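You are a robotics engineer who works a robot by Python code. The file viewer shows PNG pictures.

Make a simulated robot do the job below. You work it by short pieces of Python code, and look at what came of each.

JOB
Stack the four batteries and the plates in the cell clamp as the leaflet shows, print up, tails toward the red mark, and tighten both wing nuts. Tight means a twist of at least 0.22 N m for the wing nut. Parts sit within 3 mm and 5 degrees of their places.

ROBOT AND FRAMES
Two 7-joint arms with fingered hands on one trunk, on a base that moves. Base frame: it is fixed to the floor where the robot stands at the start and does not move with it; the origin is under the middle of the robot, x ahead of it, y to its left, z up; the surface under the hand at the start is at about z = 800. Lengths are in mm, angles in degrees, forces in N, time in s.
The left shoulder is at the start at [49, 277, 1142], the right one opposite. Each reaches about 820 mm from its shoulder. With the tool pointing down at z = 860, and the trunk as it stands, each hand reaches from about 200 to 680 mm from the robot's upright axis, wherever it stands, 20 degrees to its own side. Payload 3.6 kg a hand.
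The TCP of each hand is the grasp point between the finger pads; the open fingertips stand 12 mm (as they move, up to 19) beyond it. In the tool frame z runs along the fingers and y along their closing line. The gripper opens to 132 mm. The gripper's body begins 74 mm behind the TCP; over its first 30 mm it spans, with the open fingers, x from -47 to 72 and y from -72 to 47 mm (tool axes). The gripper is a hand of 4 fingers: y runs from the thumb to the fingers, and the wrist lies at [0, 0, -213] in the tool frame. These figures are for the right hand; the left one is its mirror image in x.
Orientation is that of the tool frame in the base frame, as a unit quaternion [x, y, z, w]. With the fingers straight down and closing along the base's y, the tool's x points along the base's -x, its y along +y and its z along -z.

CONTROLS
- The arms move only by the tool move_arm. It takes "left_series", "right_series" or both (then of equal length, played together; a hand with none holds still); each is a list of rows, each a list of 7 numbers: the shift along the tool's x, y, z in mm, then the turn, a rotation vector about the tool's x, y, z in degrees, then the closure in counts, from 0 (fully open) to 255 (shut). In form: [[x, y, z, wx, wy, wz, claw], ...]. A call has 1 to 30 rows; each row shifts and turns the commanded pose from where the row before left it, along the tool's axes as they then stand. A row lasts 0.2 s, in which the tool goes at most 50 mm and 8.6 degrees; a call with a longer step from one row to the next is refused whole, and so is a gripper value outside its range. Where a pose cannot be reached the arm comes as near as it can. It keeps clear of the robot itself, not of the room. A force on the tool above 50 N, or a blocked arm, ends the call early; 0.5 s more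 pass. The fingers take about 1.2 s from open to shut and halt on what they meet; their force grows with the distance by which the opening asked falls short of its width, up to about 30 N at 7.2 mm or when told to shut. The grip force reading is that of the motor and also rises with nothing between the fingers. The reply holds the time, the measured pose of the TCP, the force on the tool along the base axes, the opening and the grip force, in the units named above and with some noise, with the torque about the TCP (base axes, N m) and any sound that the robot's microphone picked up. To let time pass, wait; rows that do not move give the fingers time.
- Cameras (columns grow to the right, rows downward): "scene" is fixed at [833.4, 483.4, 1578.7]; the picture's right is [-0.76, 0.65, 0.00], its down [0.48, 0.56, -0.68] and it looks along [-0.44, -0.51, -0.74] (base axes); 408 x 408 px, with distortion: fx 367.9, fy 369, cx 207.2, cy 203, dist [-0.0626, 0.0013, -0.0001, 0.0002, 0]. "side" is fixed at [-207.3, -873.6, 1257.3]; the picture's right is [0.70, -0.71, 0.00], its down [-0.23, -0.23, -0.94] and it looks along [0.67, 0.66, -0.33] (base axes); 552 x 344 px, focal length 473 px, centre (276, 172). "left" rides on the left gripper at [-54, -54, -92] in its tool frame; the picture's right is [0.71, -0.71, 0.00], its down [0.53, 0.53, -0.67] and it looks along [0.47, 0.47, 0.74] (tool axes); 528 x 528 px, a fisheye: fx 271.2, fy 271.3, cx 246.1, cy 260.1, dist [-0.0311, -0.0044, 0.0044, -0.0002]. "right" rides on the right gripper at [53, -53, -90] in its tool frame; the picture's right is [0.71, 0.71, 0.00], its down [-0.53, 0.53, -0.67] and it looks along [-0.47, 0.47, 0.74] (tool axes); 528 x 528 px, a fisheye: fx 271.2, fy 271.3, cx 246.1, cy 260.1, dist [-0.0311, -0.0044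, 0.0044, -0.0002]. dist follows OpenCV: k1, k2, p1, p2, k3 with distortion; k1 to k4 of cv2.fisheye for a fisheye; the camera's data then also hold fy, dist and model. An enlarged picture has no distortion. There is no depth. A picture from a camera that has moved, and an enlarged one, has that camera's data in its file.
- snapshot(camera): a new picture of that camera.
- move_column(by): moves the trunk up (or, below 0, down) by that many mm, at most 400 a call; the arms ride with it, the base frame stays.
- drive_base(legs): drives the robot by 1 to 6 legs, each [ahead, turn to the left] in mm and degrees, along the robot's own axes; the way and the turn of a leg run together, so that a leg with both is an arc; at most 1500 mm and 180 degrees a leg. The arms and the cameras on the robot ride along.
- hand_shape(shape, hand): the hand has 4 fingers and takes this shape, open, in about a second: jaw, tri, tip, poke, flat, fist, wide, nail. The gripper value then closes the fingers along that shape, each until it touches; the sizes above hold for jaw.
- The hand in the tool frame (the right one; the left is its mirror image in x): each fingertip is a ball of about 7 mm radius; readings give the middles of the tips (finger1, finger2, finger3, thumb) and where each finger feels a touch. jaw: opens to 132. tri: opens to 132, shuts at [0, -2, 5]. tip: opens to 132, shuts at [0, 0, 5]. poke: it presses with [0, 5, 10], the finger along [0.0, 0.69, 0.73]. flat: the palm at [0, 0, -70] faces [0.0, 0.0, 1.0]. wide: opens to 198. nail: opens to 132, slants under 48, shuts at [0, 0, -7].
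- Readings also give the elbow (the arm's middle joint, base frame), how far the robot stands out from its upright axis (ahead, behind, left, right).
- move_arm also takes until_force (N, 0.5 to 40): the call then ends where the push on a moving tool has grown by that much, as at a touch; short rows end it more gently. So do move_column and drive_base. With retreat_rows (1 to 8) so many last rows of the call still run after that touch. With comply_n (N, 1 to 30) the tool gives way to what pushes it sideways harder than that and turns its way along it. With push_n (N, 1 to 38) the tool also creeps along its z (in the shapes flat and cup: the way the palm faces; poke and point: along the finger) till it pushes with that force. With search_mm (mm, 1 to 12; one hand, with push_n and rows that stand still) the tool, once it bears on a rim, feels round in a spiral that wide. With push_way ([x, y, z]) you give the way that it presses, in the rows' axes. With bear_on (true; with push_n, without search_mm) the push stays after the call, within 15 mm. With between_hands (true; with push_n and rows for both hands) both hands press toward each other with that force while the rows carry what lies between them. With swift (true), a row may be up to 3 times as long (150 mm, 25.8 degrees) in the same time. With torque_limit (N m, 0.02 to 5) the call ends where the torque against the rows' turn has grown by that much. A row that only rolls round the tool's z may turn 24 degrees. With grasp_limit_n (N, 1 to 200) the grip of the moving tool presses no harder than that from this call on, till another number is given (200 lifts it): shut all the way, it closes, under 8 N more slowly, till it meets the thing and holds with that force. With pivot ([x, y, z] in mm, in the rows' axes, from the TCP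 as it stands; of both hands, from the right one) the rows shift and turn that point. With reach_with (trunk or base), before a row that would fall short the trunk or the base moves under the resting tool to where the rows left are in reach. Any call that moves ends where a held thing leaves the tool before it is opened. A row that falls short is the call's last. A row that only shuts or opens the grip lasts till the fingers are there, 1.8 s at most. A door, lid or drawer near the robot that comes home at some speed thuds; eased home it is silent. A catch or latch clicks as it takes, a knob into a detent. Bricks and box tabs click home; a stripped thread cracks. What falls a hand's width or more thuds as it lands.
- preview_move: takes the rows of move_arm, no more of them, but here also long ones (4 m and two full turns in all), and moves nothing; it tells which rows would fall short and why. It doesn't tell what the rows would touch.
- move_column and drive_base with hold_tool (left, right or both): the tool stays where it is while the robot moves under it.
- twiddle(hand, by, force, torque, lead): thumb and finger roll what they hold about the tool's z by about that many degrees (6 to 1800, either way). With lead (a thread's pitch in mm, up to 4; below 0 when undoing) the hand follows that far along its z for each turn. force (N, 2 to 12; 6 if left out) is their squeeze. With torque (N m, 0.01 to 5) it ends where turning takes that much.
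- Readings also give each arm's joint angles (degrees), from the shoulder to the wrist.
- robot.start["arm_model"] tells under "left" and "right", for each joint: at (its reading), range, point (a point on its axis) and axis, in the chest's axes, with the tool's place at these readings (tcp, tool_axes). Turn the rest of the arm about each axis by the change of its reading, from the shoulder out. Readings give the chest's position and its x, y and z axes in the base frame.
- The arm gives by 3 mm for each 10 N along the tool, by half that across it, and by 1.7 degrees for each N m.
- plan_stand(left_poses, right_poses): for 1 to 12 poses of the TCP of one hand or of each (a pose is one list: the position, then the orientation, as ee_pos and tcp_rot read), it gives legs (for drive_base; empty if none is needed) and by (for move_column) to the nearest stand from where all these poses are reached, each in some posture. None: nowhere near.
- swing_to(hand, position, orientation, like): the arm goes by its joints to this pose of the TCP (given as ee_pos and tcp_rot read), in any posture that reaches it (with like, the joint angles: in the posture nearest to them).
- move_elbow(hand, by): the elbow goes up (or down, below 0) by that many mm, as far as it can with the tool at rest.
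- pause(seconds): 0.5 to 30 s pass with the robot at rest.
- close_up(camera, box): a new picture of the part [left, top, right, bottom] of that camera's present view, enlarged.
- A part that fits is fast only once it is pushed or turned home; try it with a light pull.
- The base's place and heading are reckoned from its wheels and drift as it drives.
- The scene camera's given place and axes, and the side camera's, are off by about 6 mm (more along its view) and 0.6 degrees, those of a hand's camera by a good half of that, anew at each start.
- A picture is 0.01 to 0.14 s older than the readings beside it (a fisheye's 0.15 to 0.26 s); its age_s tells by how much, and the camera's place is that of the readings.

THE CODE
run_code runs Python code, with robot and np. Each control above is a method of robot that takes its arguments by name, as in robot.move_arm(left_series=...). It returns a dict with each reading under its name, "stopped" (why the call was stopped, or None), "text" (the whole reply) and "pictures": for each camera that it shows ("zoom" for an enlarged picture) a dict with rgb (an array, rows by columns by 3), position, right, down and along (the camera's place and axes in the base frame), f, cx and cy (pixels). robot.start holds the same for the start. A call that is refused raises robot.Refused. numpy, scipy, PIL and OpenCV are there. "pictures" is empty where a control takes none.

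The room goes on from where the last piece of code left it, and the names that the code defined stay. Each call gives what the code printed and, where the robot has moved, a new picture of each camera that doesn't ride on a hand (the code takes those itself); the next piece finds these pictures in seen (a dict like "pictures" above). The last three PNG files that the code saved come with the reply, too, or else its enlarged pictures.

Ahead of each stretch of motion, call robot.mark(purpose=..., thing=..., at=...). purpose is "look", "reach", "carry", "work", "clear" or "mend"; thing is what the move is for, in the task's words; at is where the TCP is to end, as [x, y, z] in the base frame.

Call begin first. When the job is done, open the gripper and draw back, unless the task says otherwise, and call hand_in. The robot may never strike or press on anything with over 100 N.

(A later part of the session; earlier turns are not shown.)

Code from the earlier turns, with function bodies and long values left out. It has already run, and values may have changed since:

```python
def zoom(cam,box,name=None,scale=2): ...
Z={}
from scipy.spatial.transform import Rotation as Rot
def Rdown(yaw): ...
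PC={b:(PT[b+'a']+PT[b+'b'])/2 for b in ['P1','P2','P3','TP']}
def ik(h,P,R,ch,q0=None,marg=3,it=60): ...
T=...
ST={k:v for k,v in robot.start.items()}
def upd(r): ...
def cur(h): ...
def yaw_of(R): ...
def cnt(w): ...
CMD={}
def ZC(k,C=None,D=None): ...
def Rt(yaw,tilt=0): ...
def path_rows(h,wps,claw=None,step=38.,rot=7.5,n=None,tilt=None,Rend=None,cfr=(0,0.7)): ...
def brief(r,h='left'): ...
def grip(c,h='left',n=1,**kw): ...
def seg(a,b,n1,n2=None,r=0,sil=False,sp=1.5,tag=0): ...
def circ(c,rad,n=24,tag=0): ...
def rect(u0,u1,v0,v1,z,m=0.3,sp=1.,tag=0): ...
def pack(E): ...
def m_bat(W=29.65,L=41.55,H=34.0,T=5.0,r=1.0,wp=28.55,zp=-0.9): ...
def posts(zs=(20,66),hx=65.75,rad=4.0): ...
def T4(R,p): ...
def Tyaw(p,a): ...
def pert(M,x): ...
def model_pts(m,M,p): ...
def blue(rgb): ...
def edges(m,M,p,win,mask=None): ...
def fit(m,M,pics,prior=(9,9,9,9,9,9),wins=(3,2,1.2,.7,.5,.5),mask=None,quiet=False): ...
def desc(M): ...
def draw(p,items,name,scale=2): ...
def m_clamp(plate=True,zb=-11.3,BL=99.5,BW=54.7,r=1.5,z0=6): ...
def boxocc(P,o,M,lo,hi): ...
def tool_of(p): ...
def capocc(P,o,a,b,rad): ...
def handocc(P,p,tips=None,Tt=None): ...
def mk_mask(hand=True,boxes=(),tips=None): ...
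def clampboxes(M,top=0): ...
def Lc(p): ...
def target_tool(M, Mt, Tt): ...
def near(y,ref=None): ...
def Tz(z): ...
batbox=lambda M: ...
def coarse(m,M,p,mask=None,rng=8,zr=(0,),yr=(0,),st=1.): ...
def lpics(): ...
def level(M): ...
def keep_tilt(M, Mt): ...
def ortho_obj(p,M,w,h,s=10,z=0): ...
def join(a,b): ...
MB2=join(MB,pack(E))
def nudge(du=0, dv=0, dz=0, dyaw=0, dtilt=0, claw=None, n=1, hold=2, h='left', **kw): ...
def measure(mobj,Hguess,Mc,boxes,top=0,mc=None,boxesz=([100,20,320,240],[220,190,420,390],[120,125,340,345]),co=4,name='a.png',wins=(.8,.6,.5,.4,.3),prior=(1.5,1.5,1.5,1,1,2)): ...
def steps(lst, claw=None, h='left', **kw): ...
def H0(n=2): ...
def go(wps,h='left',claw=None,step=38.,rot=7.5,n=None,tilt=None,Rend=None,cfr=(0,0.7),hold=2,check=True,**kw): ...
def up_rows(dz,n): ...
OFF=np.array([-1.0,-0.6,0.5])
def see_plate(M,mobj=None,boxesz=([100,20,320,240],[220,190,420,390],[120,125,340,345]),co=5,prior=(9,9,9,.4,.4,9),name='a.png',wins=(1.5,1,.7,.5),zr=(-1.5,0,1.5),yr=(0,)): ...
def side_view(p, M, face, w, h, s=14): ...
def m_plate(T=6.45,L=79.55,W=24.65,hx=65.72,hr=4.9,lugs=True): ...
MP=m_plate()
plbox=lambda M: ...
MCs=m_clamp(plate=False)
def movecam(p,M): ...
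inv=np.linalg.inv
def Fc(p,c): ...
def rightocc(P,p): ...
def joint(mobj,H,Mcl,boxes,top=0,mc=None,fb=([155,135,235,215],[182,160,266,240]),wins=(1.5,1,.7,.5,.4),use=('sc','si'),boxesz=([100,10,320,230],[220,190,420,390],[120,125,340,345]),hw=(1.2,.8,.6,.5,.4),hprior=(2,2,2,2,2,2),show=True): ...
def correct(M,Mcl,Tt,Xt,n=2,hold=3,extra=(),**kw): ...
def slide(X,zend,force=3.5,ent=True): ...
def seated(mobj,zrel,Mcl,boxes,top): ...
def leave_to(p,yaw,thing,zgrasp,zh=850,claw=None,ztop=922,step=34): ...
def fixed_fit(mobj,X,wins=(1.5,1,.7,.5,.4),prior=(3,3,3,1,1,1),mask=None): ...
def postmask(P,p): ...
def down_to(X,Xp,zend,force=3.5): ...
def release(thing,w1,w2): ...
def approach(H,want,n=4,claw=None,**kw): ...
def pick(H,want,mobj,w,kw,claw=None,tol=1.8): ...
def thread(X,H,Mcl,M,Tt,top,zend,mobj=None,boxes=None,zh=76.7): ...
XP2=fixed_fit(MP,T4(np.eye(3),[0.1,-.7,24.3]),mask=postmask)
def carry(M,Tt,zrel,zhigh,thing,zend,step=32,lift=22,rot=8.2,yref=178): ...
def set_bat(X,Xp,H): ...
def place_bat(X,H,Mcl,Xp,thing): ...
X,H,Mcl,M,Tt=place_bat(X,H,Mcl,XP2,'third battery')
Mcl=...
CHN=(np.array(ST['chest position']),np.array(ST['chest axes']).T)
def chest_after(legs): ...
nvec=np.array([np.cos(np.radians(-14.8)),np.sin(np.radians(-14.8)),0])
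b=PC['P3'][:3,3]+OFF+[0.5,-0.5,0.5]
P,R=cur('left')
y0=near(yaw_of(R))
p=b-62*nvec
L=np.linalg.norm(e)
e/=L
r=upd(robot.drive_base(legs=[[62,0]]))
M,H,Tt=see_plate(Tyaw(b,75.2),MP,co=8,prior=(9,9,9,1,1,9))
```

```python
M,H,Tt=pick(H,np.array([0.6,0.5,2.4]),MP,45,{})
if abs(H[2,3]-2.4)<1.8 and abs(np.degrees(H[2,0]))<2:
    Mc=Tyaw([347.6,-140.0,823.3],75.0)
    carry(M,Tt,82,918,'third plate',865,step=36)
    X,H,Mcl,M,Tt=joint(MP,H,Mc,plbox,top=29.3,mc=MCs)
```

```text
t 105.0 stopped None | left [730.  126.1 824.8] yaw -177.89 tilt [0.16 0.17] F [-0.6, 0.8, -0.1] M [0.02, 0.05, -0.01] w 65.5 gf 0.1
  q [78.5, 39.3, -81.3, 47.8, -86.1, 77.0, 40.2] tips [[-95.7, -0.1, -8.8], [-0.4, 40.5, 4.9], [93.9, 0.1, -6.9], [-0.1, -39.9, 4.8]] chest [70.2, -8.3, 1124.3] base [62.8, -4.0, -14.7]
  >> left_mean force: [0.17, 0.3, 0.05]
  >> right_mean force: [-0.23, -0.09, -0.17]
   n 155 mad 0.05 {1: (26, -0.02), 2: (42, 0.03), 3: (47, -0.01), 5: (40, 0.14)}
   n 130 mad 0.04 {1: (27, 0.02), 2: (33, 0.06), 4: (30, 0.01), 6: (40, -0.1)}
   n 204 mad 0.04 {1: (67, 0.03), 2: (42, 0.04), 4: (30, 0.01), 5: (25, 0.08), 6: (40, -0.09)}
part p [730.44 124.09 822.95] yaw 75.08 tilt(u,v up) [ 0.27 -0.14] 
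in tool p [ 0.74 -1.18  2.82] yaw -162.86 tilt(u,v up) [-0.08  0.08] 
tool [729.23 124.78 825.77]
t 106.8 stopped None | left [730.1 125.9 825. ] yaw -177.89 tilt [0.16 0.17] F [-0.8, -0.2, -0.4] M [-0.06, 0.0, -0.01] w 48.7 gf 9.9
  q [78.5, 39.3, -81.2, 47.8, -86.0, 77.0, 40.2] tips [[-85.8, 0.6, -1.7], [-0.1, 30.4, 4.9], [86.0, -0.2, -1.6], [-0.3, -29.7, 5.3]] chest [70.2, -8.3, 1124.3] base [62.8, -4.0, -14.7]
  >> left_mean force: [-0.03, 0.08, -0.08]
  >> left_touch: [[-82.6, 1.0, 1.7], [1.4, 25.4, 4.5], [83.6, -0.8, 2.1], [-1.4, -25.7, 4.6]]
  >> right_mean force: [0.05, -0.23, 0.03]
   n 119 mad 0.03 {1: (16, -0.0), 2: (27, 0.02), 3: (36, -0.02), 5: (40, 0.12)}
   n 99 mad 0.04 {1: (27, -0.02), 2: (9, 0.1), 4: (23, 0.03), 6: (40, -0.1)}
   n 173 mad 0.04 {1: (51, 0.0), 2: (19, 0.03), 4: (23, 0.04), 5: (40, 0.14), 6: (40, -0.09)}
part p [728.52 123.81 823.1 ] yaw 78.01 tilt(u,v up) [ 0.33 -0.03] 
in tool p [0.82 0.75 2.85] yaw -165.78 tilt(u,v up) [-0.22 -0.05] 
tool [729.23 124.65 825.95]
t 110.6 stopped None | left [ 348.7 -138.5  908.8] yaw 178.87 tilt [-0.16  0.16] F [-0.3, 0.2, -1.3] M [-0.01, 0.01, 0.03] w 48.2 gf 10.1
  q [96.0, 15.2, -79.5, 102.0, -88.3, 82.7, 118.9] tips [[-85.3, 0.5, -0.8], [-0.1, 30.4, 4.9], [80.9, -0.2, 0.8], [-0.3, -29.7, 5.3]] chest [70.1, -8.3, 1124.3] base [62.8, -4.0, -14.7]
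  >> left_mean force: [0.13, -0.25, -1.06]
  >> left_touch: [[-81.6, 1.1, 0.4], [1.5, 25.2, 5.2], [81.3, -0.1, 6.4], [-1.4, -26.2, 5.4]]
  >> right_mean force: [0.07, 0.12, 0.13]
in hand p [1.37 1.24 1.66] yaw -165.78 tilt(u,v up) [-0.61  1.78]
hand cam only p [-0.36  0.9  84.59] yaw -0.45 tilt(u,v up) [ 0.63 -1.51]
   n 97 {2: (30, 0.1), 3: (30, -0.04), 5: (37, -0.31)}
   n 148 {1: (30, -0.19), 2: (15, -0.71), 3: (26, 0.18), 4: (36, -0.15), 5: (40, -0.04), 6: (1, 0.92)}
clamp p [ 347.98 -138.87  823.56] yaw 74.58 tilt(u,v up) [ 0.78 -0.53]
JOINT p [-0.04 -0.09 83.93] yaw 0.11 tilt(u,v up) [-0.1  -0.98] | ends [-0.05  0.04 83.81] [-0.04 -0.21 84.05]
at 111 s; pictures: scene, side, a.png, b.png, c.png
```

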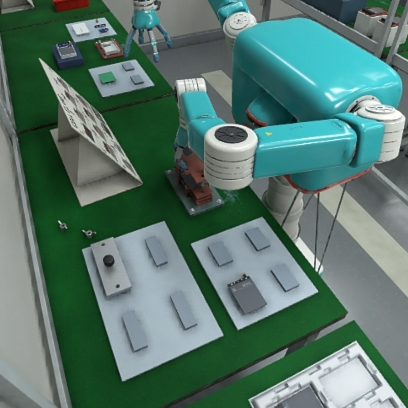

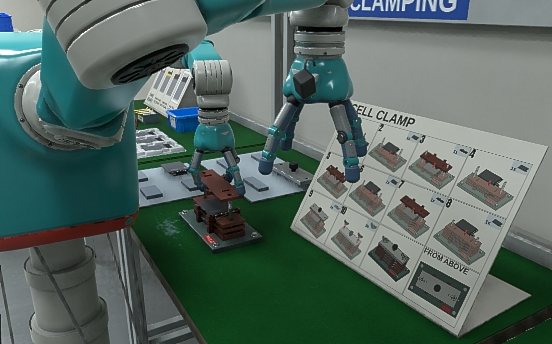

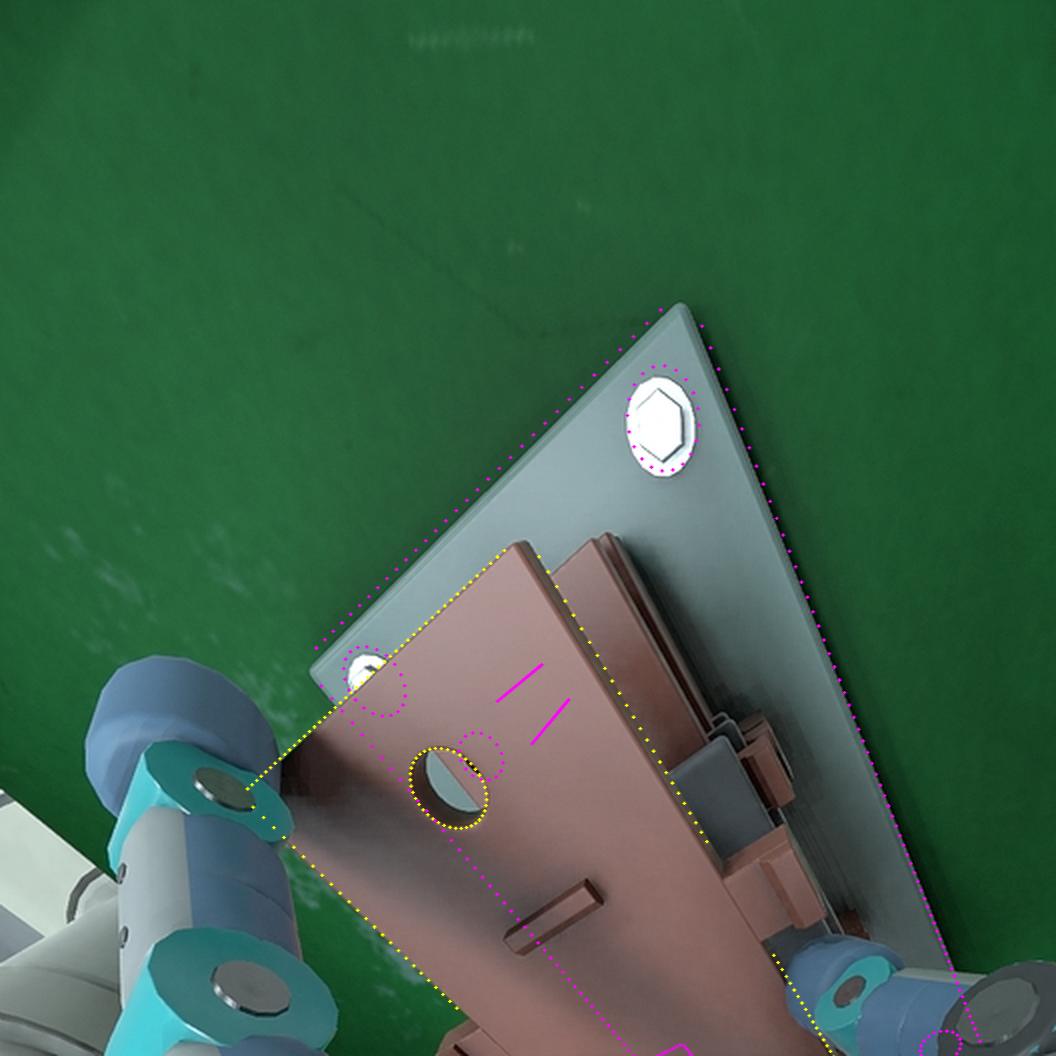

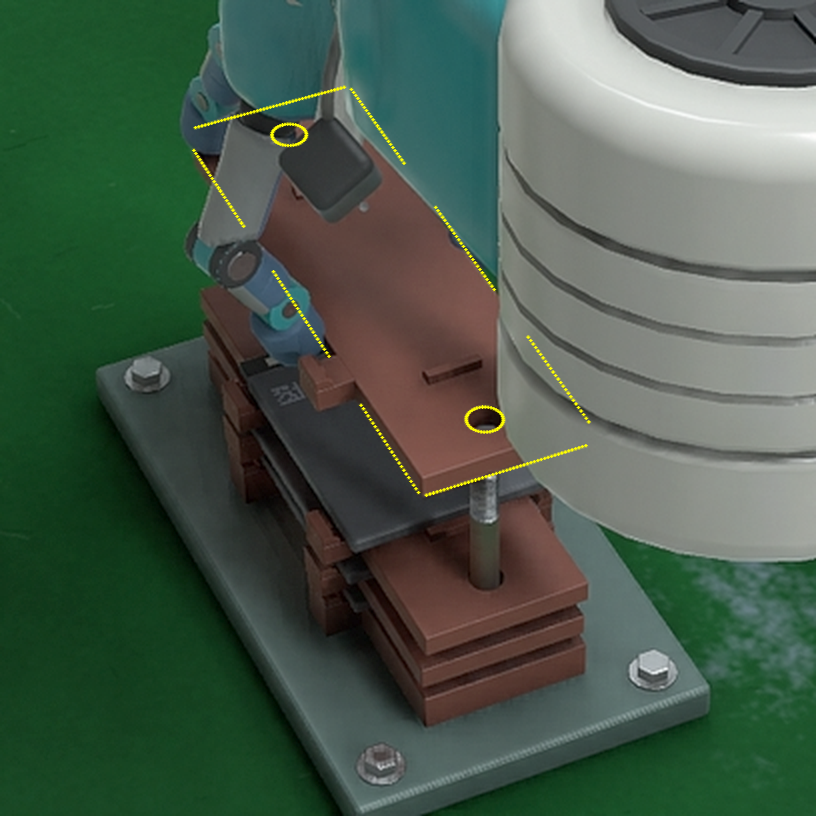

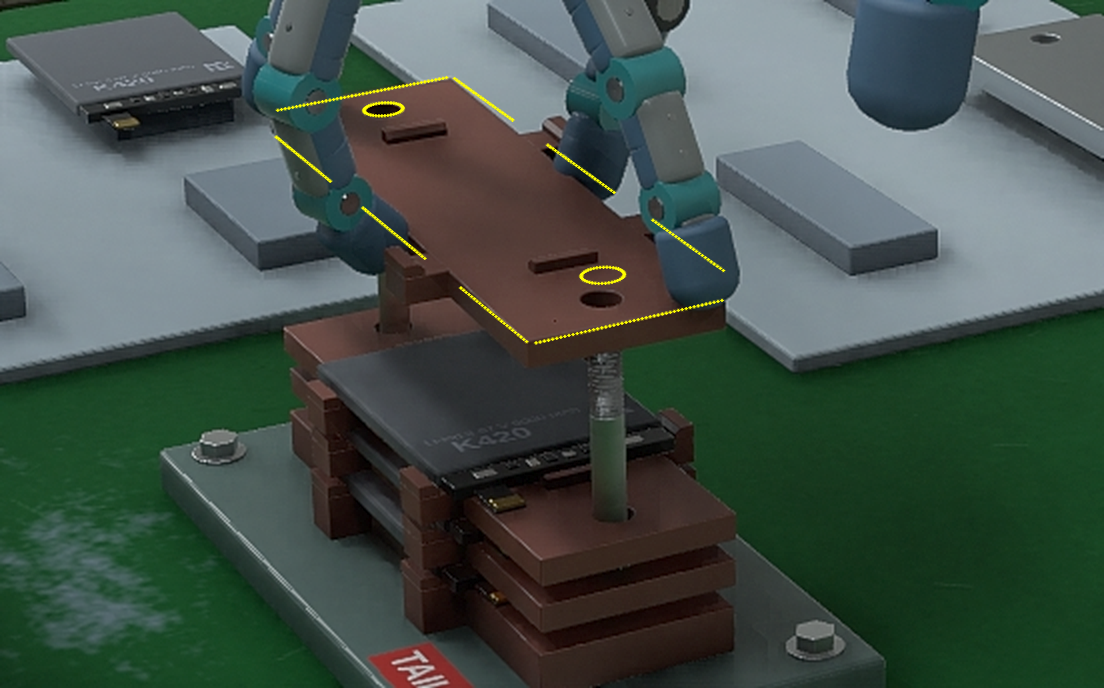

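```python
Hs=T4(Rot.from_euler('x',180,degrees=True).as_matrix()@Rot.from_euler('z',165.78,degrees=True).as_matrix(),[1.3,0.8,3.6])
print(desc(Hs))
Hs[:3,:3]=Rot.from_euler('y',-2.6,degrees=True).as_matrix()@Hs[:3,:3]; print(desc(Hs))
X,H,Mcl,M,Tt=joint(MP,Hs,Mc,plbox,top=29.3,mc=MCs,hw=(2,1.5,1.2,.8,.6,.5,.4),hprior=(3,3,3,3,3,3))
```

```text
p [1.3 0.8 3.6] yaw -165.78 tilt(u,v up) [ 0. -0.]
p [1.3 0.8 3.6] yaw -165.77 tilt(u,v up) [-2.52 -0.64]
in hand p [0.94 2.02 5.78] yaw -166.98 tilt(u,v up) [-1.03 -0.29]
hand cam only p [-0.11  1.79 80.43] yaw 0.76 tilt(u,v up) [1.06 0.56]
   n 92 {2: (28, 0.03), 3: (30, -0.02), 5: (34, -0.24)}
   n 160 {1: (35, -0.04), 2: (25, 0.78), 3: (2, -0.8), 4: (46, 0.12), 5: (12, -0.4), 6: (40, -0.17)}
clamp p [ 347.69 -138.67  822.88] yaw 75.95 tilt(u,v up) [-0.41 -0.28]
JOINT p [-1.62  0.88 80.48] yaw -0.06 tilt(u,v up) [1.51 0.84] | ends [-1.65  0.81 82.21] [-1.6   0.95 78.74]
at 111 s; pictures: a.png, b.png, c.png
```

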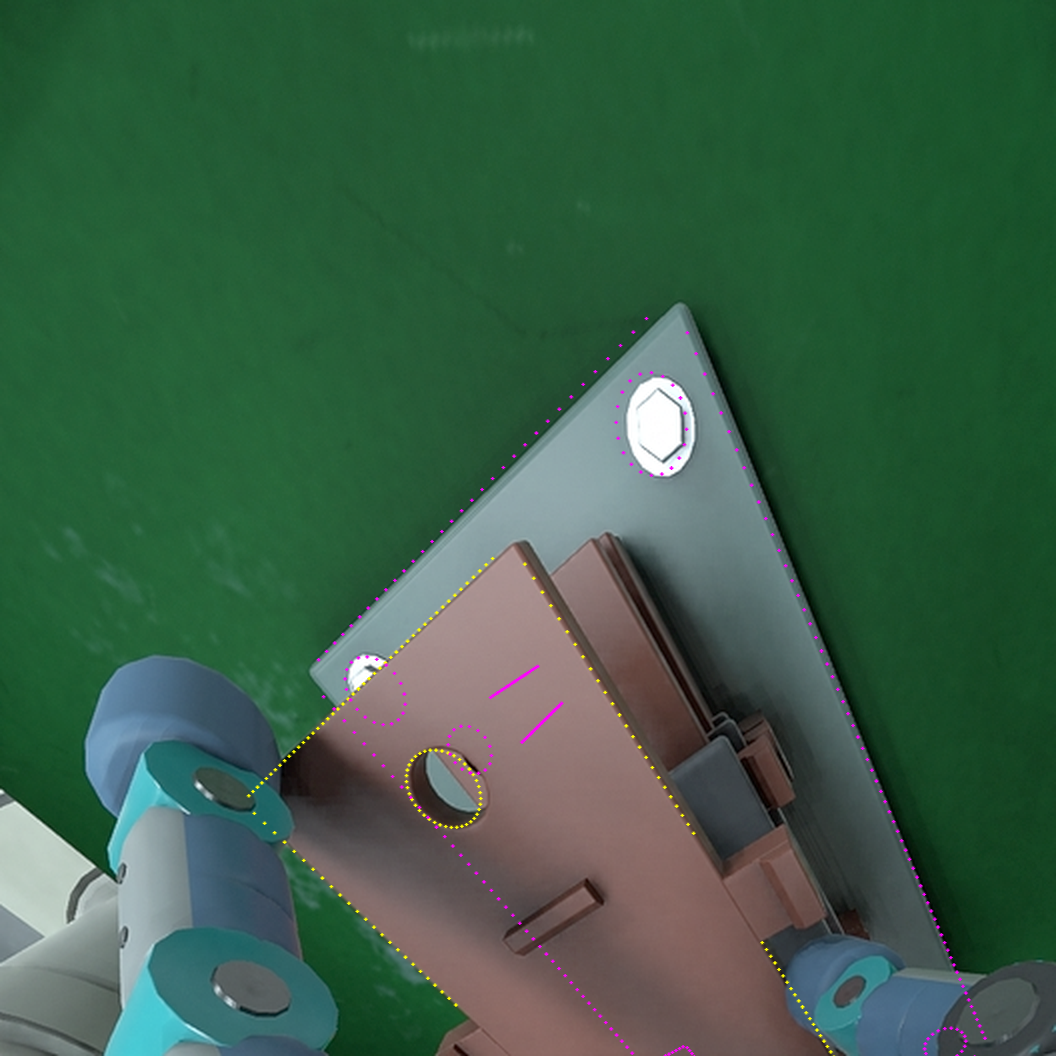

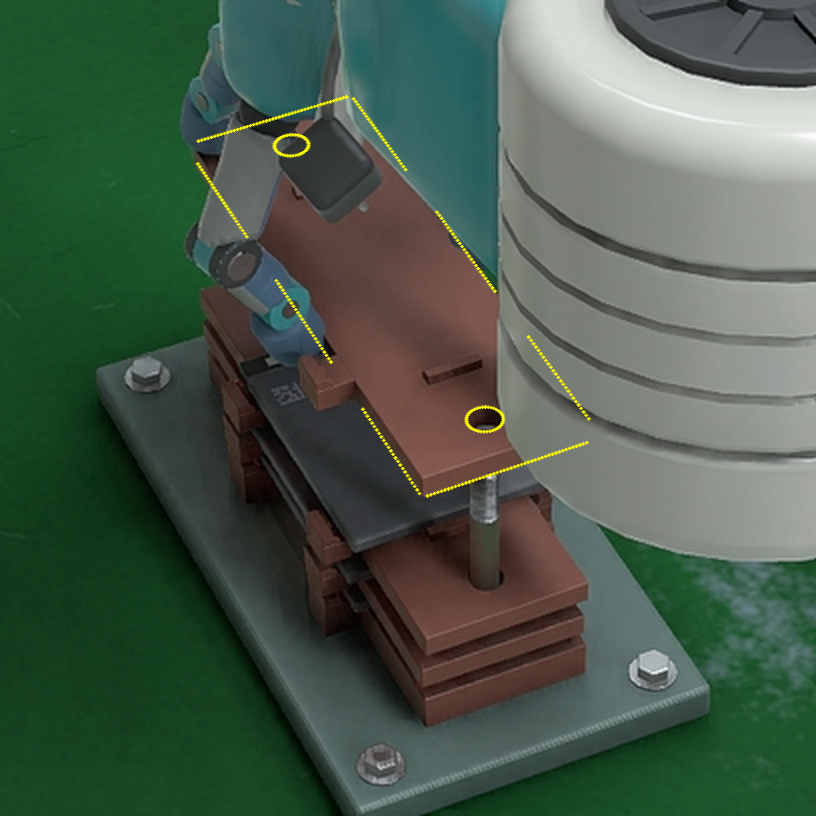

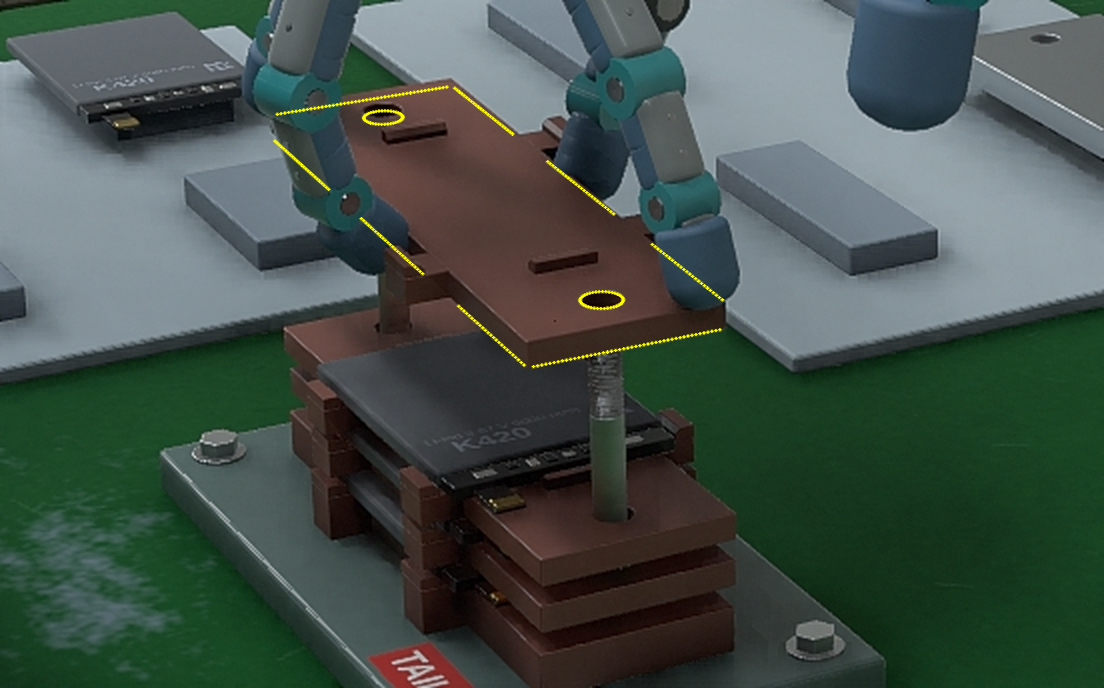

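```python
def score(m,M,ps,mask):
    s=0
    for p in ps:
        ok,q,n,sc,uv=edges(m,M,p,.5,mask); e=((q-uv)*n).sum(1)/sc; s+=np.exp(-(e[ok]/.2)**2).sum()
    return s
def best_hold(mobj,H0_,tilts=(-1.5,-.75,0,.75,1.5),zs=(-.7,0,.7),boxesz=([100,10,320,230],[220,190,420,390],[120,125,340,345])):
    ps=[Lc(zoom('left',b)) for b in boxesz]; Tt=tool_of(ps[0]); out=[]
    for t in tilts:
        for z in zs:
            Hh=H0_.copy(); Hh[:3,:3]=Rot.from_euler('y',t,degrees=True).as_matrix()@Hh[:3,:3]; Hh[2,3]+=z
            Mo=fit(mobj,Tt@Hh,ps,wins=(.7,.5,.4),mask=mk_mask(),prior=(2,2,2,2,2,2),quiet=True); out.append((score(mobj,Mo,ps,mk_mask()),inv(Tt)@Mo))
    out.sort(key=lambda a:-a[0])
    for s,h in out[:3]: print(round(s),desc(h))
    return out[0][1]
H=best_hold(MP,Hs)
X,H,Mcl,M,Tt=joint(MP,H,Mc,plbox,top=29.3,mc=MCs,hw=(.5,.4))
```

```text
305 p [1.42 0.86 4.03] yaw -166.12 tilt(u,v up) [-2.35 -0.47]
304 p [1.42 0.86 4.04] yaw -166.12 tilt(u,v up) [-2.35 -0.46]
304 p [1.43 0.86 4.03] yaw -166.11 tilt(u,v up) [-2.35 -0.47]
in hand p [1.42 0.86 4.03] yaw -166.11 tilt(u,v up) [-2.35 -0.46]
hand cam only p [-0.35  0.54 82.37] yaw -0.11 tilt(u,v up) [2.38 0.73]
   n 101 {1: (5, 0.31), 2: (33, 0.08), 3: (29, -0.01), 5: (34, -0.23)}
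   n 222 {1: (29, 0.05), 2: (40, -0.06), 3: (27, 0.06), 4: (46, 0.04), 5: (40, -0.17), 6: (40, -0.19)}
clamp p [ 347.83 -139.89  824.22] yaw 75.06 tilt(u,v up) [ 0.01 -0.07]
JOINT p [-0.11  0.36 80.88] yaw -0.05 tilt(u,v up) [2.41 0.8 ] | ends [-0.18  0.3  83.65] [-0.05  0.41 78.12]
at 111 s; pictures: a.png, b.png, c.png
```

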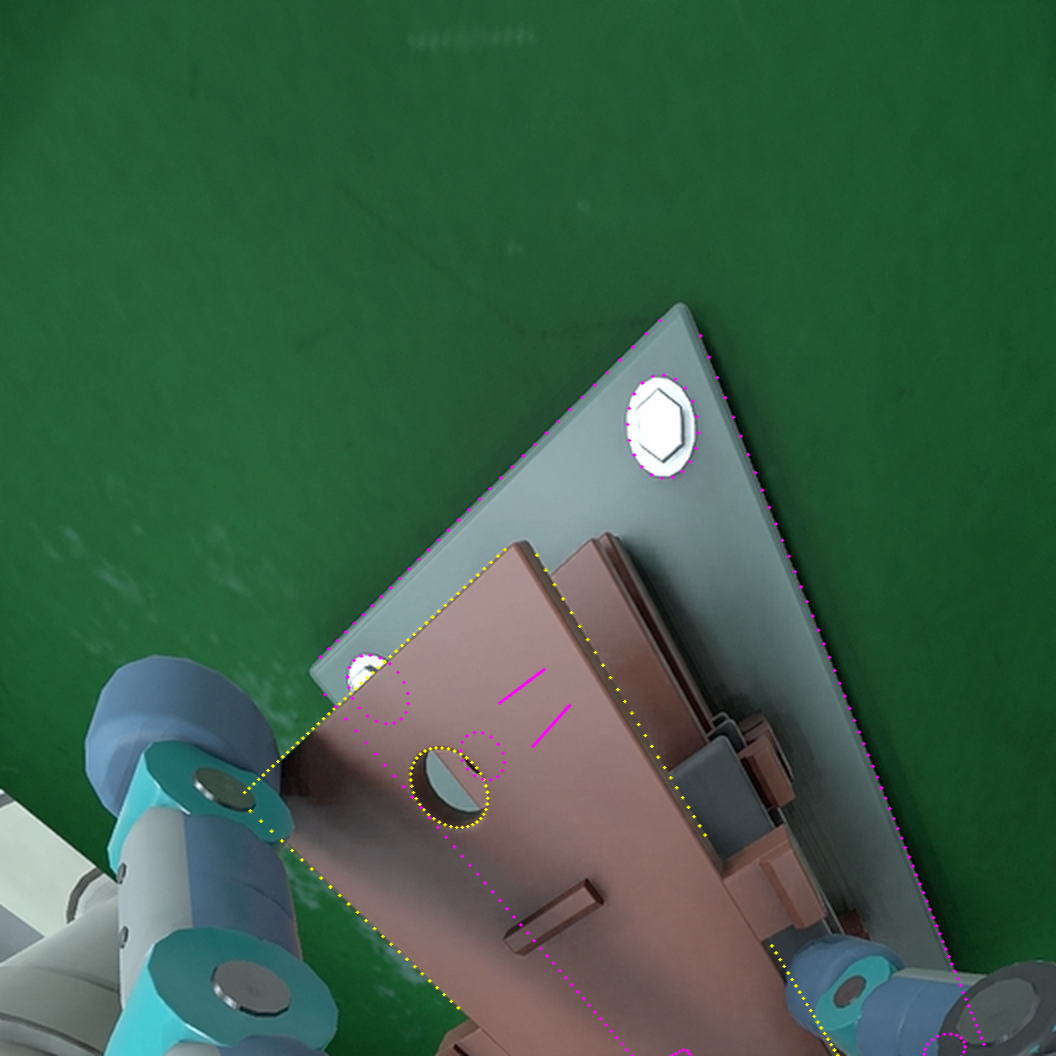

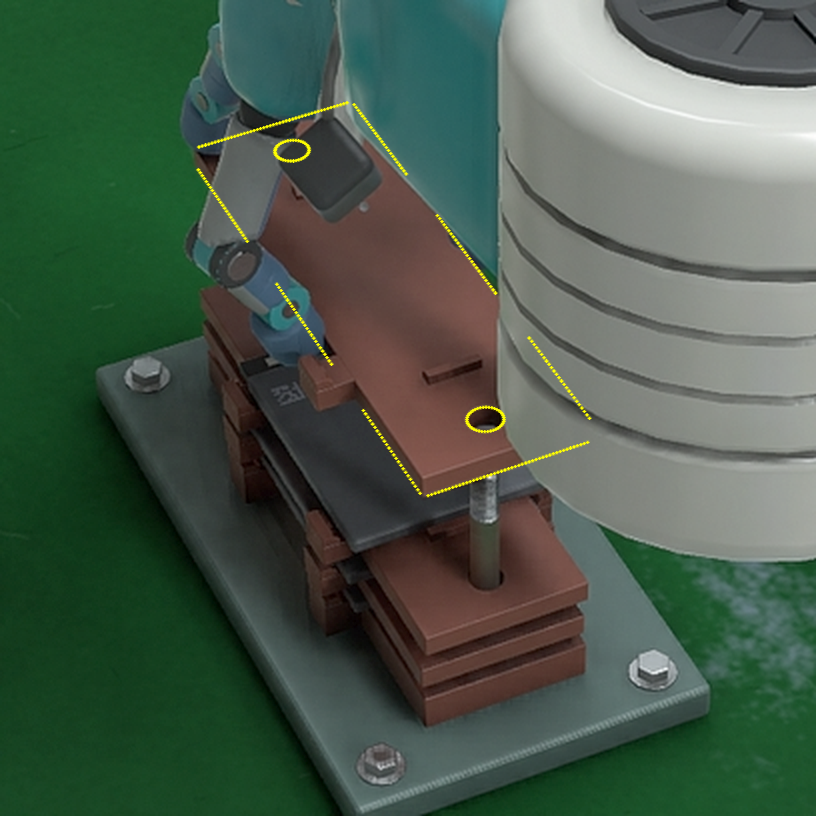

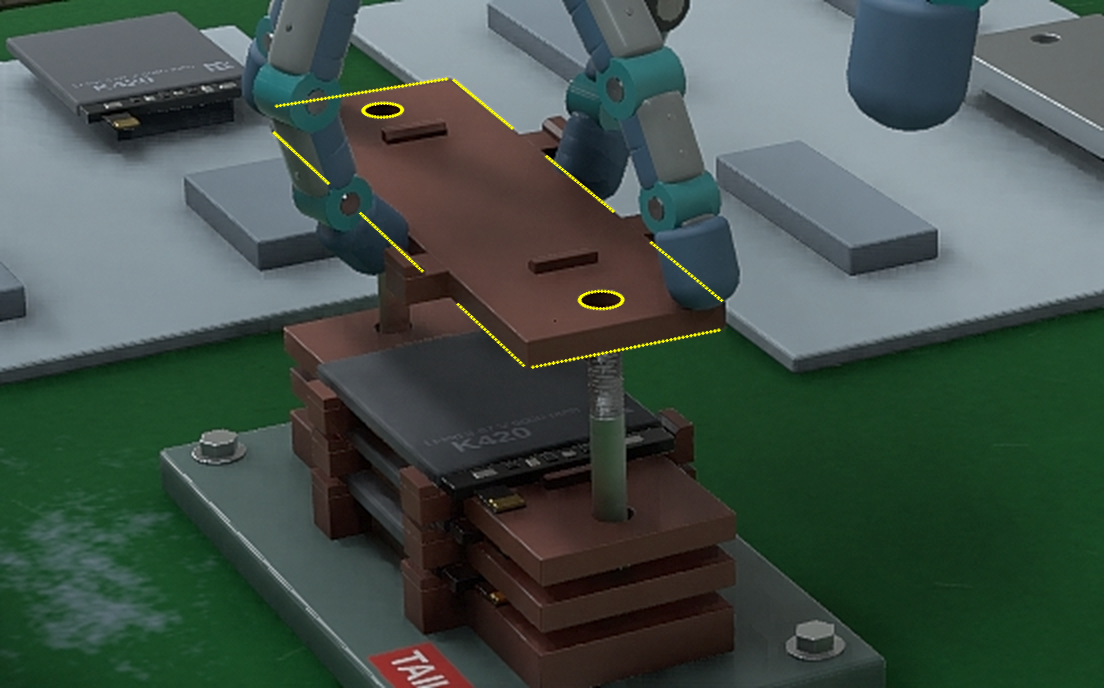

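```python
correct(M,Mcl,Tt,Tz(76.9))
H=best_hold(MP,H,tilts=(-1.5,-.75,0,.75),zs=(0,.7))
X,H,Mcl,M,Tt=joint(MP,H,Mcl,plbox,top=29.3,mc=MCs,hw=(.5,.4))
e=[np.linalg.norm((X@[s*65.72,0,0,1])[:2]-[s*65.72,0]) for s in (1,-1)]
if max(e)<1.3 and abs(np.degrees(X[2,0]))<1.2:
    r=slide(X,29.3+13.2-H[2,3])
    H=best_hold(MP,H,tilts=(-1.5,-.75,0,.75),zs=(0,.7))
    M,H,Mcl,Tt,pf=measure(MP,H,Mcl,plbox,top=29.3,mc=MCs,wins=(.5,.4),prior=(2,2,2,2,2,2))
    Z['si_12']=zoom('side',[185,175,262,240],'b.png')
```

```text
t 111.7 stopped None | left [ 349.4 -138.9  902.7] yaw 178.87 tilt [ 0.3  -2.27] F [-0.1, 0.6, -1.4] M [0.02, -0.01, 0.05] w 48.2 gf 10.2
  q [95.1, 16.5, -79.9, 104.3, -90.8, 80.7, 120.1] tips [[-85.7, 0.3, -0.7], [-0.1, 30.4, 4.9], [80.9, -0.2, 0.8], [-0.3, -29.7, 5.3]] chest [70.1, -8.3, 1124.3] base [62.8, -4.0, -14.7]
  >> left_mean force: [-0.37, 0.01, -0.72]
  >> left_touch: [[-81.0, 1.0, -0.5], [0.8, 25.9, 4.9], [80.5, 0.0, 6.2], [-0.8, -26.4, 4.9]]
  >> right_mean force: [-0.03, 0.28, 0.35]
297 p [1.44 0.83 4.  ] yaw -166.12 tilt(u,v up) [-2.41 -0.57]
296 p [1.44 0.83 4.  ] yaw -166.12 tilt(u,v up) [-2.41 -0.56]
296 p [1.44 0.83 4.  ] yaw -166.12 tilt(u,v up) [-2.41 -0.56]
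in hand p [1.44 0.82 3.99] yaw -166.12 tilt(u,v up) [-2.42 -0.58]
hand cam only p [ 0.43 -0.34 77.27] yaw -0.09 tilt(u,v up) [ 0.22 -0.19]
   n 109 {1: (2, 0.3), 2: (37, 0.07), 3: (30, 0.58), 5: (40, -0.13)}
   n 223 {1: (29, 0.1), 2: (40, -0.01), 3: (27, 0.11), 4: (47, 0.03), 5: (40, -0.13), 6: (40, -0.18)}
clamp p [ 347.06 -141.54  823.42] yaw 75.11 tilt(u,v up) [ 0.01 -0.04]
JOINT p [ 0.69 -0.48 76.43] yaw 0.01 tilt(u,v up) [ 0.21 -0.14] | ends [ 0.69 -0.46 76.67] [ 0.69 -0.5  76.19]
t 114.9 stopped None | left [ 348.7 -138.3  865.4] yaw 178.95 tilt [ 0.3  -2.27] F [0.5, 0.2, -0.3] M [-0.05, -0.04, 0.01] w 48.1 gf 10.3
  q [91.9, 14.8, -83.6, 103.1, -95.0, 78.0, 120.2] tips [[-84.3, 0.4, -0.3], [-0.1, 30.4, 4.9], [80.9, -0.2, 0.8], [-0.3, -29.7, 5.3]] chest [70.1, -8.3, 1124.3] base [62.8, -4.0, -14.7]
  >> left_mean force: [-0.22, 0.11, -0.59]
  >> left_touch: [[-81.4, 1.0, -0.2], [1.1, 26.1, 4.6], [80.8, -0.4, 5.0], [-1.0, -25.8, 5.3]]
  >> right_mean force: [0.26, -0.45, -0.02]
275 p [1.39 0.81 4.29] yaw -166.16 tilt(u,v up) [-2.28 -0.82]
275 p [1.39 0.81 4.29] yaw -166.16 tilt(u,v up) [-2.28 -0.82]
275 p [1.39 0.82 4.3 ] yaw -166.16 tilt(u,v up) [-2.28 -0.82]
   n 110 mad 0.06 {1: (14, 0.02), 2: (30, 0.01), 3: (33, -0.09), 5: (33, 0.01)}
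   n 91 mad 0.05 {1: (28, -0.03), 2: (8, 0.16), 4: (22, 0.03), 6: (33, -0.02)}
   n 157 mad 0.04 {1: (51, 0.01), 2: (18, 0.06), 4: (22, 0.04), 5: (35, 0.0), 6: (31, -0.01)}
held p [ 348.58 -140.73  862.21] yaw 75.12 tilt(u,v up) [0.19 0.04] 
in hand p [1.39 0.82 4.32] yaw -166.16 tilt(u,v up) [-2.28 -0.87]
   n 112 mad 0.02 {7: (7, -0.01), 9: (16, -0.22), 12: (40, 0.02), 13: (29, -0.0), 15: (20, -0.29)}
   n 11 mad 0.04 {8: (10, 0.01), 12: (1, -0.01)}
   n 46 mad 0.04 {7: (8, -0.01), 8: (10, -0.02), 9: (11, -0.25), 12: (17, -0.03)}
clamp p [ 348.05 -140.41  823.03] yaw 75.17 tilt(u,v up) [-0.08 -0.07]
HELD IN CLAMP p [-0.23 -0.64 39.19] yaw -0.05 tilt(u,v up) [0.28 0.11]
at 115 s; pictures: scene, side, c.png, a.png, b.png
```

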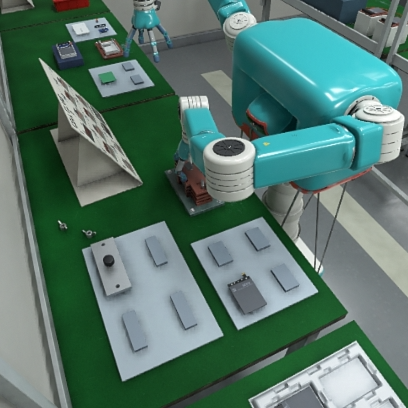

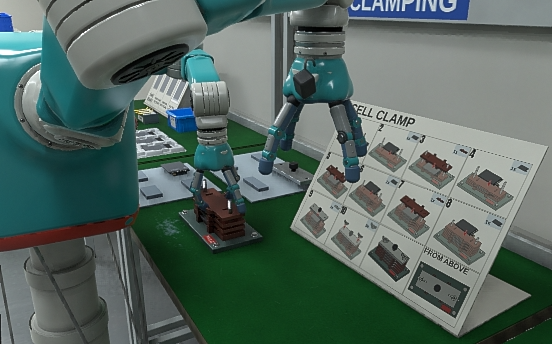

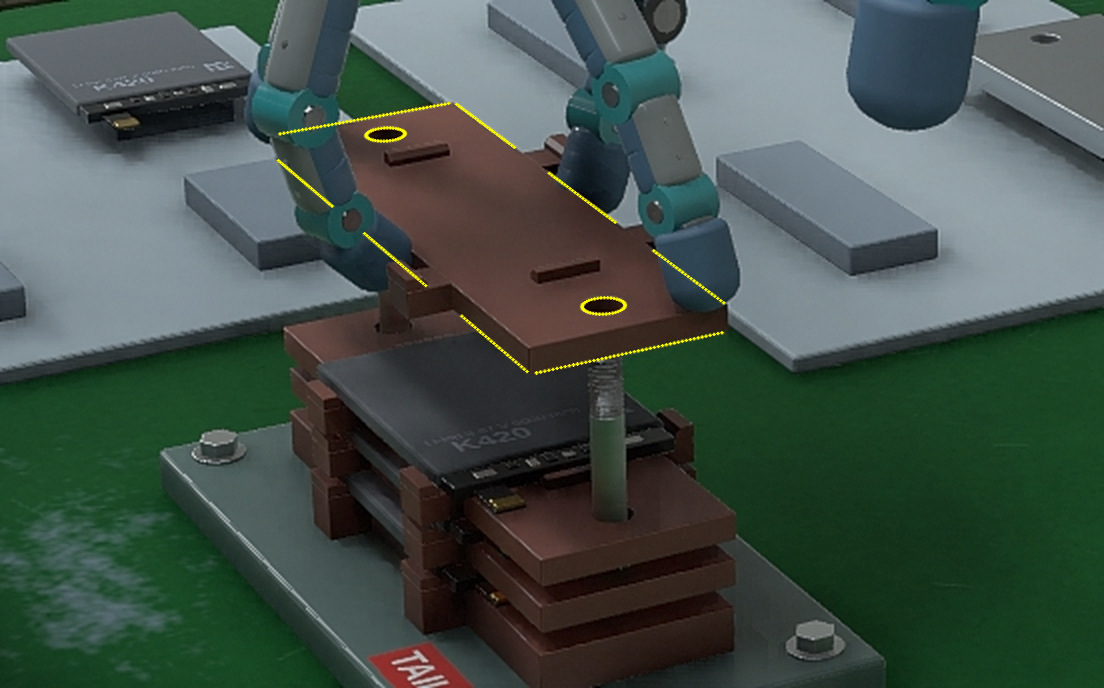

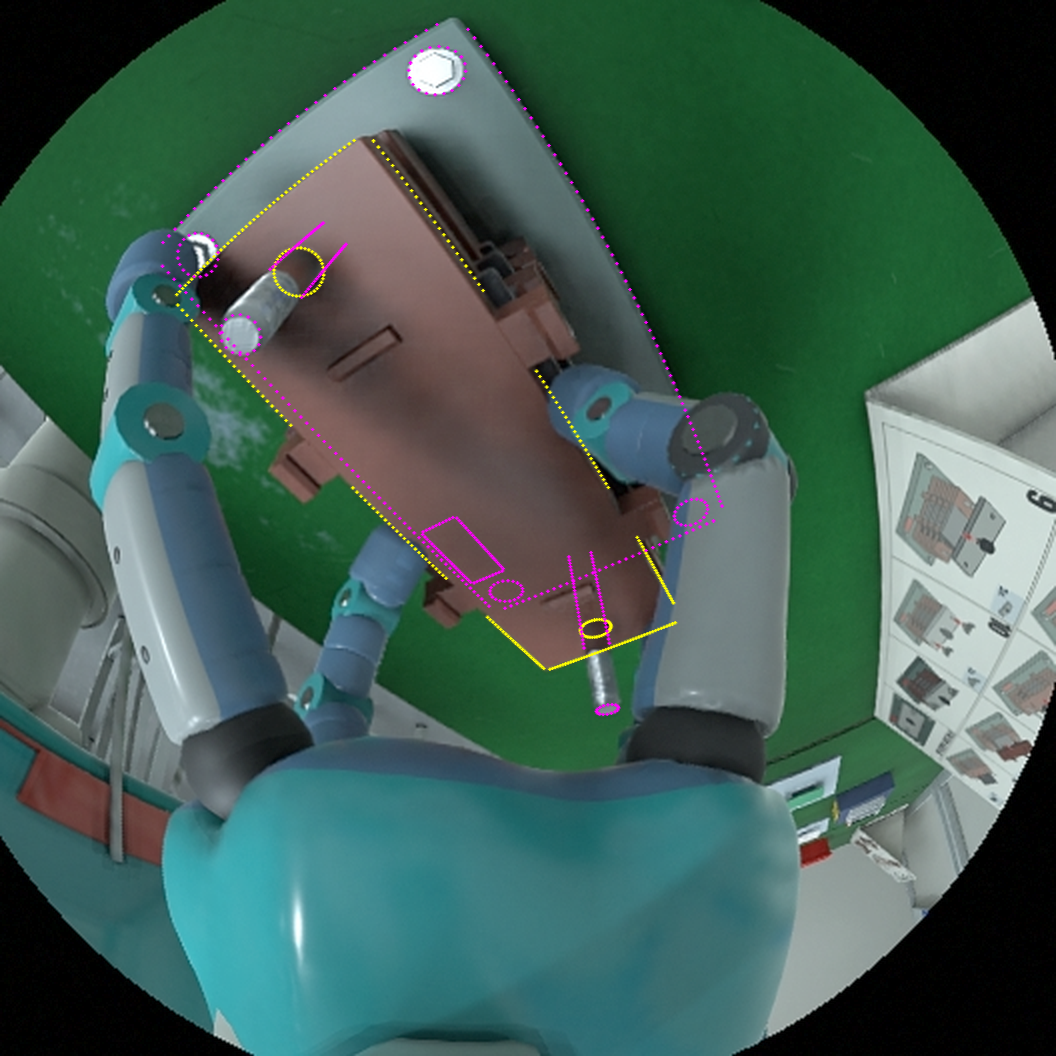

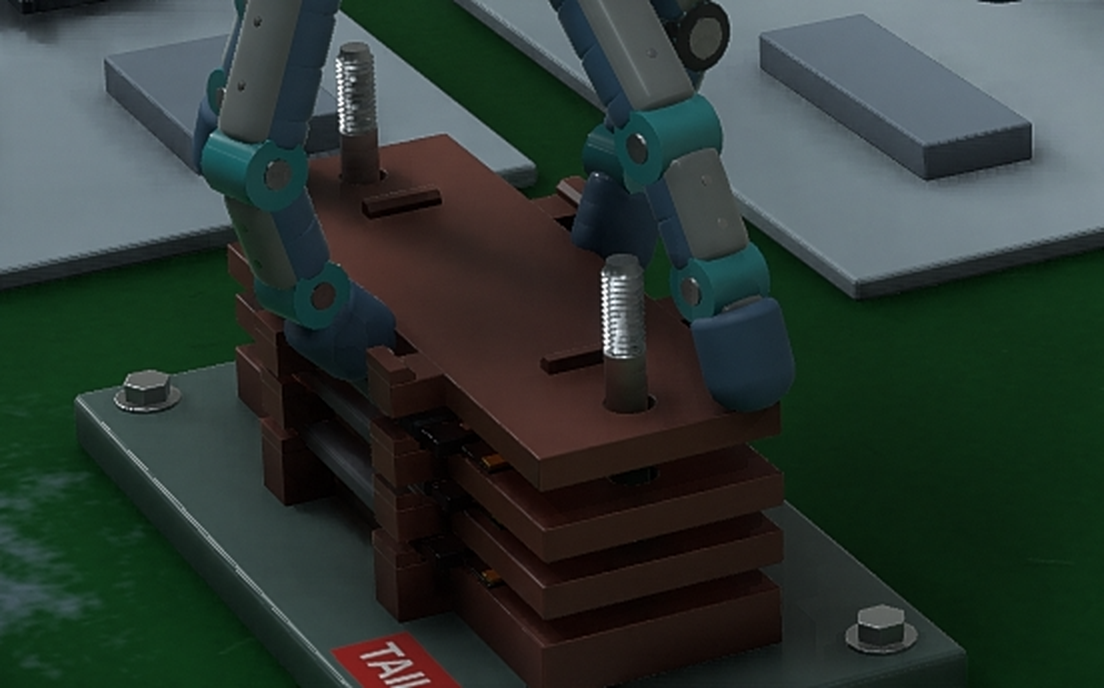

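```python
release('third plate',54,74)
Tt=tool_of(Lc(robot.snapshot(camera='left')['pictures']['left']))
H=best_hold(MP,inv(Tt)@Mcl@Tyaw([0,-.5,36.4],0),tilts=(0,),zs=(-.5,0,.5,1.5))
M,H,Mcl,Tt,pf=measure(MP,H,Mcl,plbox,top=29.3,mc=MCs,wins=(.5,.4),prior=(2,2,2,2,2,2))
if abs((inv(Mcl)@M)[2,3]-36.4)<1:
    b=np.array([482.6,222.9,819.7])+[-1.8,-0.8,1.0]
    leave_to(b,182.2,'fourth battery',823,claw=cnt(77))
    M,H,Tt=see_plate(Tyaw(b,75.0),MB2,co=6,prior=(9,9,9,1,1,9),boxesz=([120,110,340,330],),wins=(1.2,.8,.5,.4,.3))
    XP3=fixed_fit(MP,Tyaw([0,-.5,36.3],0),mask=postmask)
```

```text
t 116.6 stopped None | left [ 349.2 -138.2  865.2] yaw 178.95 tilt [ 0.3  -2.27] F [0.0, -0.2, 1.1] M [0.0, -0.03, -0.02] w 73.1 gf 0.1
  q [91.9, 14.9, -83.6, 103.0, -95.0, 78.0, 120.1] tips [[-91.3, 0.1, -5.8], [-0.3, 43.1, 4.8], [94.7, 0.0, -8.1], [-0.5, -42.3, 5.0]] chest [70.1, -8.3, 1124.3] base [62.8, -4.0, -14.7]
  >> left_mean force: [-0.04, -0.11, 0.01]
  >> right_mean force: [-0.22, 0.04, 0.02]
351 p [1.86 1.3  6.92] yaw -166.32 tilt(u,v up) [-2.11 -1.38]
351 p [1.86 1.3  6.93] yaw -166.32 tilt(u,v up) [-2.11 -1.39]
351 p [1.86 1.3  6.93] yaw -166.32 tilt(u,v up) [-2.11 -1.39]
   n 146 mad 0.11 {1: (21, 0.01), 2: (46, 0.05), 3: (44, -0.17), 5: (35, 0.02)}
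   n 120 mad 0.07 {1: (27, 0.04), 2: (37, 0.07), 4: (27, -0.03), 6: (29, -0.03)}
   n 193 mad 0.07 {1: (52, 0.04), 2: (47, 0.05), 4: (27, -0.02), 5: (38, 0.04), 6: (29, -0.07)}
held p [ 348.58 -141.33  859.43] yaw 75.30 tilt(u,v up) [0.01 0.61] 
in hand p [1.87 1.31 6.95] yaw -166.33 tilt(u,v up) [-2.1  -1.42]
   n 121 mad 0.03 {7: (14, 0.01), 9: (16, -0.19), 12: (33, 0.02), 13: (30, -0.01), 15: (28, -0.24)}
   n 19 mad 0.12 {8: (14, -0.05), 10: (5, -0.39)}
   n 50 mad 0.04 {7: (14, -0.02), 8: (14, 0.0), 9: (10, -0.13), 12: (11, -0.03), 14: (1, -0.77)}
clamp p [ 347.97 -140.59  823.65] yaw 75.17 tilt(u,v up) [-0.15 -0.06]
HELD IN CLAMP p [-0.65 -0.82 35.78] yaw 0.12 tilt(u,v up) [0.16 0.66]
t 120.4 stopped None | left [480.7 222.7 850.5] yaw -177.41 tilt [ 0.08 -0.08] F [0.1, 0.1, 0.2] M [0.04, 0.02, 0.03] w 76.0 gf 0.2
  q [71.6, 83.2, -84.2, 129.4, -96.8, 69.9, 79.8] tips [[-90.0, -0.5, -4.6], [-0.5, 45.6, 5.0], [96.7, 0.3, -8.8], [0.6, -45.4, 5.4]] chest [70.6, -6.7, 1123.2] base [62.8, -4.0, -14.7]
  >> left_mean force: [0.04, 0.04, -0.12]
  >> right_mean force: [-0.2, -0.39, 0.28]
   n 316 mad 0.05 {1: (46, 0.06), 2: (46, 0.04), 3: (35, -0.02), 4: (27, -0.02), 5: (7, -0.05), 6: (35, 0.06), 20: (120, 0.0)}
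part p [481.58 222.58 820.22] yaw 74.99 tilt(u,v up) [0.46 0.52] 
in tool p [-0.67 -1.62 30.12] yaw -162.37 tilt(u,v up) [-0.53 -0.46] 
tool [480.03 221.86 850.35]
   n 276 mad 0.17 {1: (76, 0.12), 2: (68, 0.28), 3: (47, 0.17), 4: (37, 0.31), 5: (24, -0.01), 6: (24, -0.1)}
   n 271 mad 0.12 {1: (74, 0.06), 2: (60, 0.1), 3: (37, 0.04), 4: (47, 0.29), 5: (27, -0.17), 6: (26, -0.07)}
FIXED p [-0.68 -0.65 36.07] yaw 0.13 tilt(u,v up) [-0.03 -0.22]
at 120 s; pictures: scene, side, a.png, b.png, c.png
```

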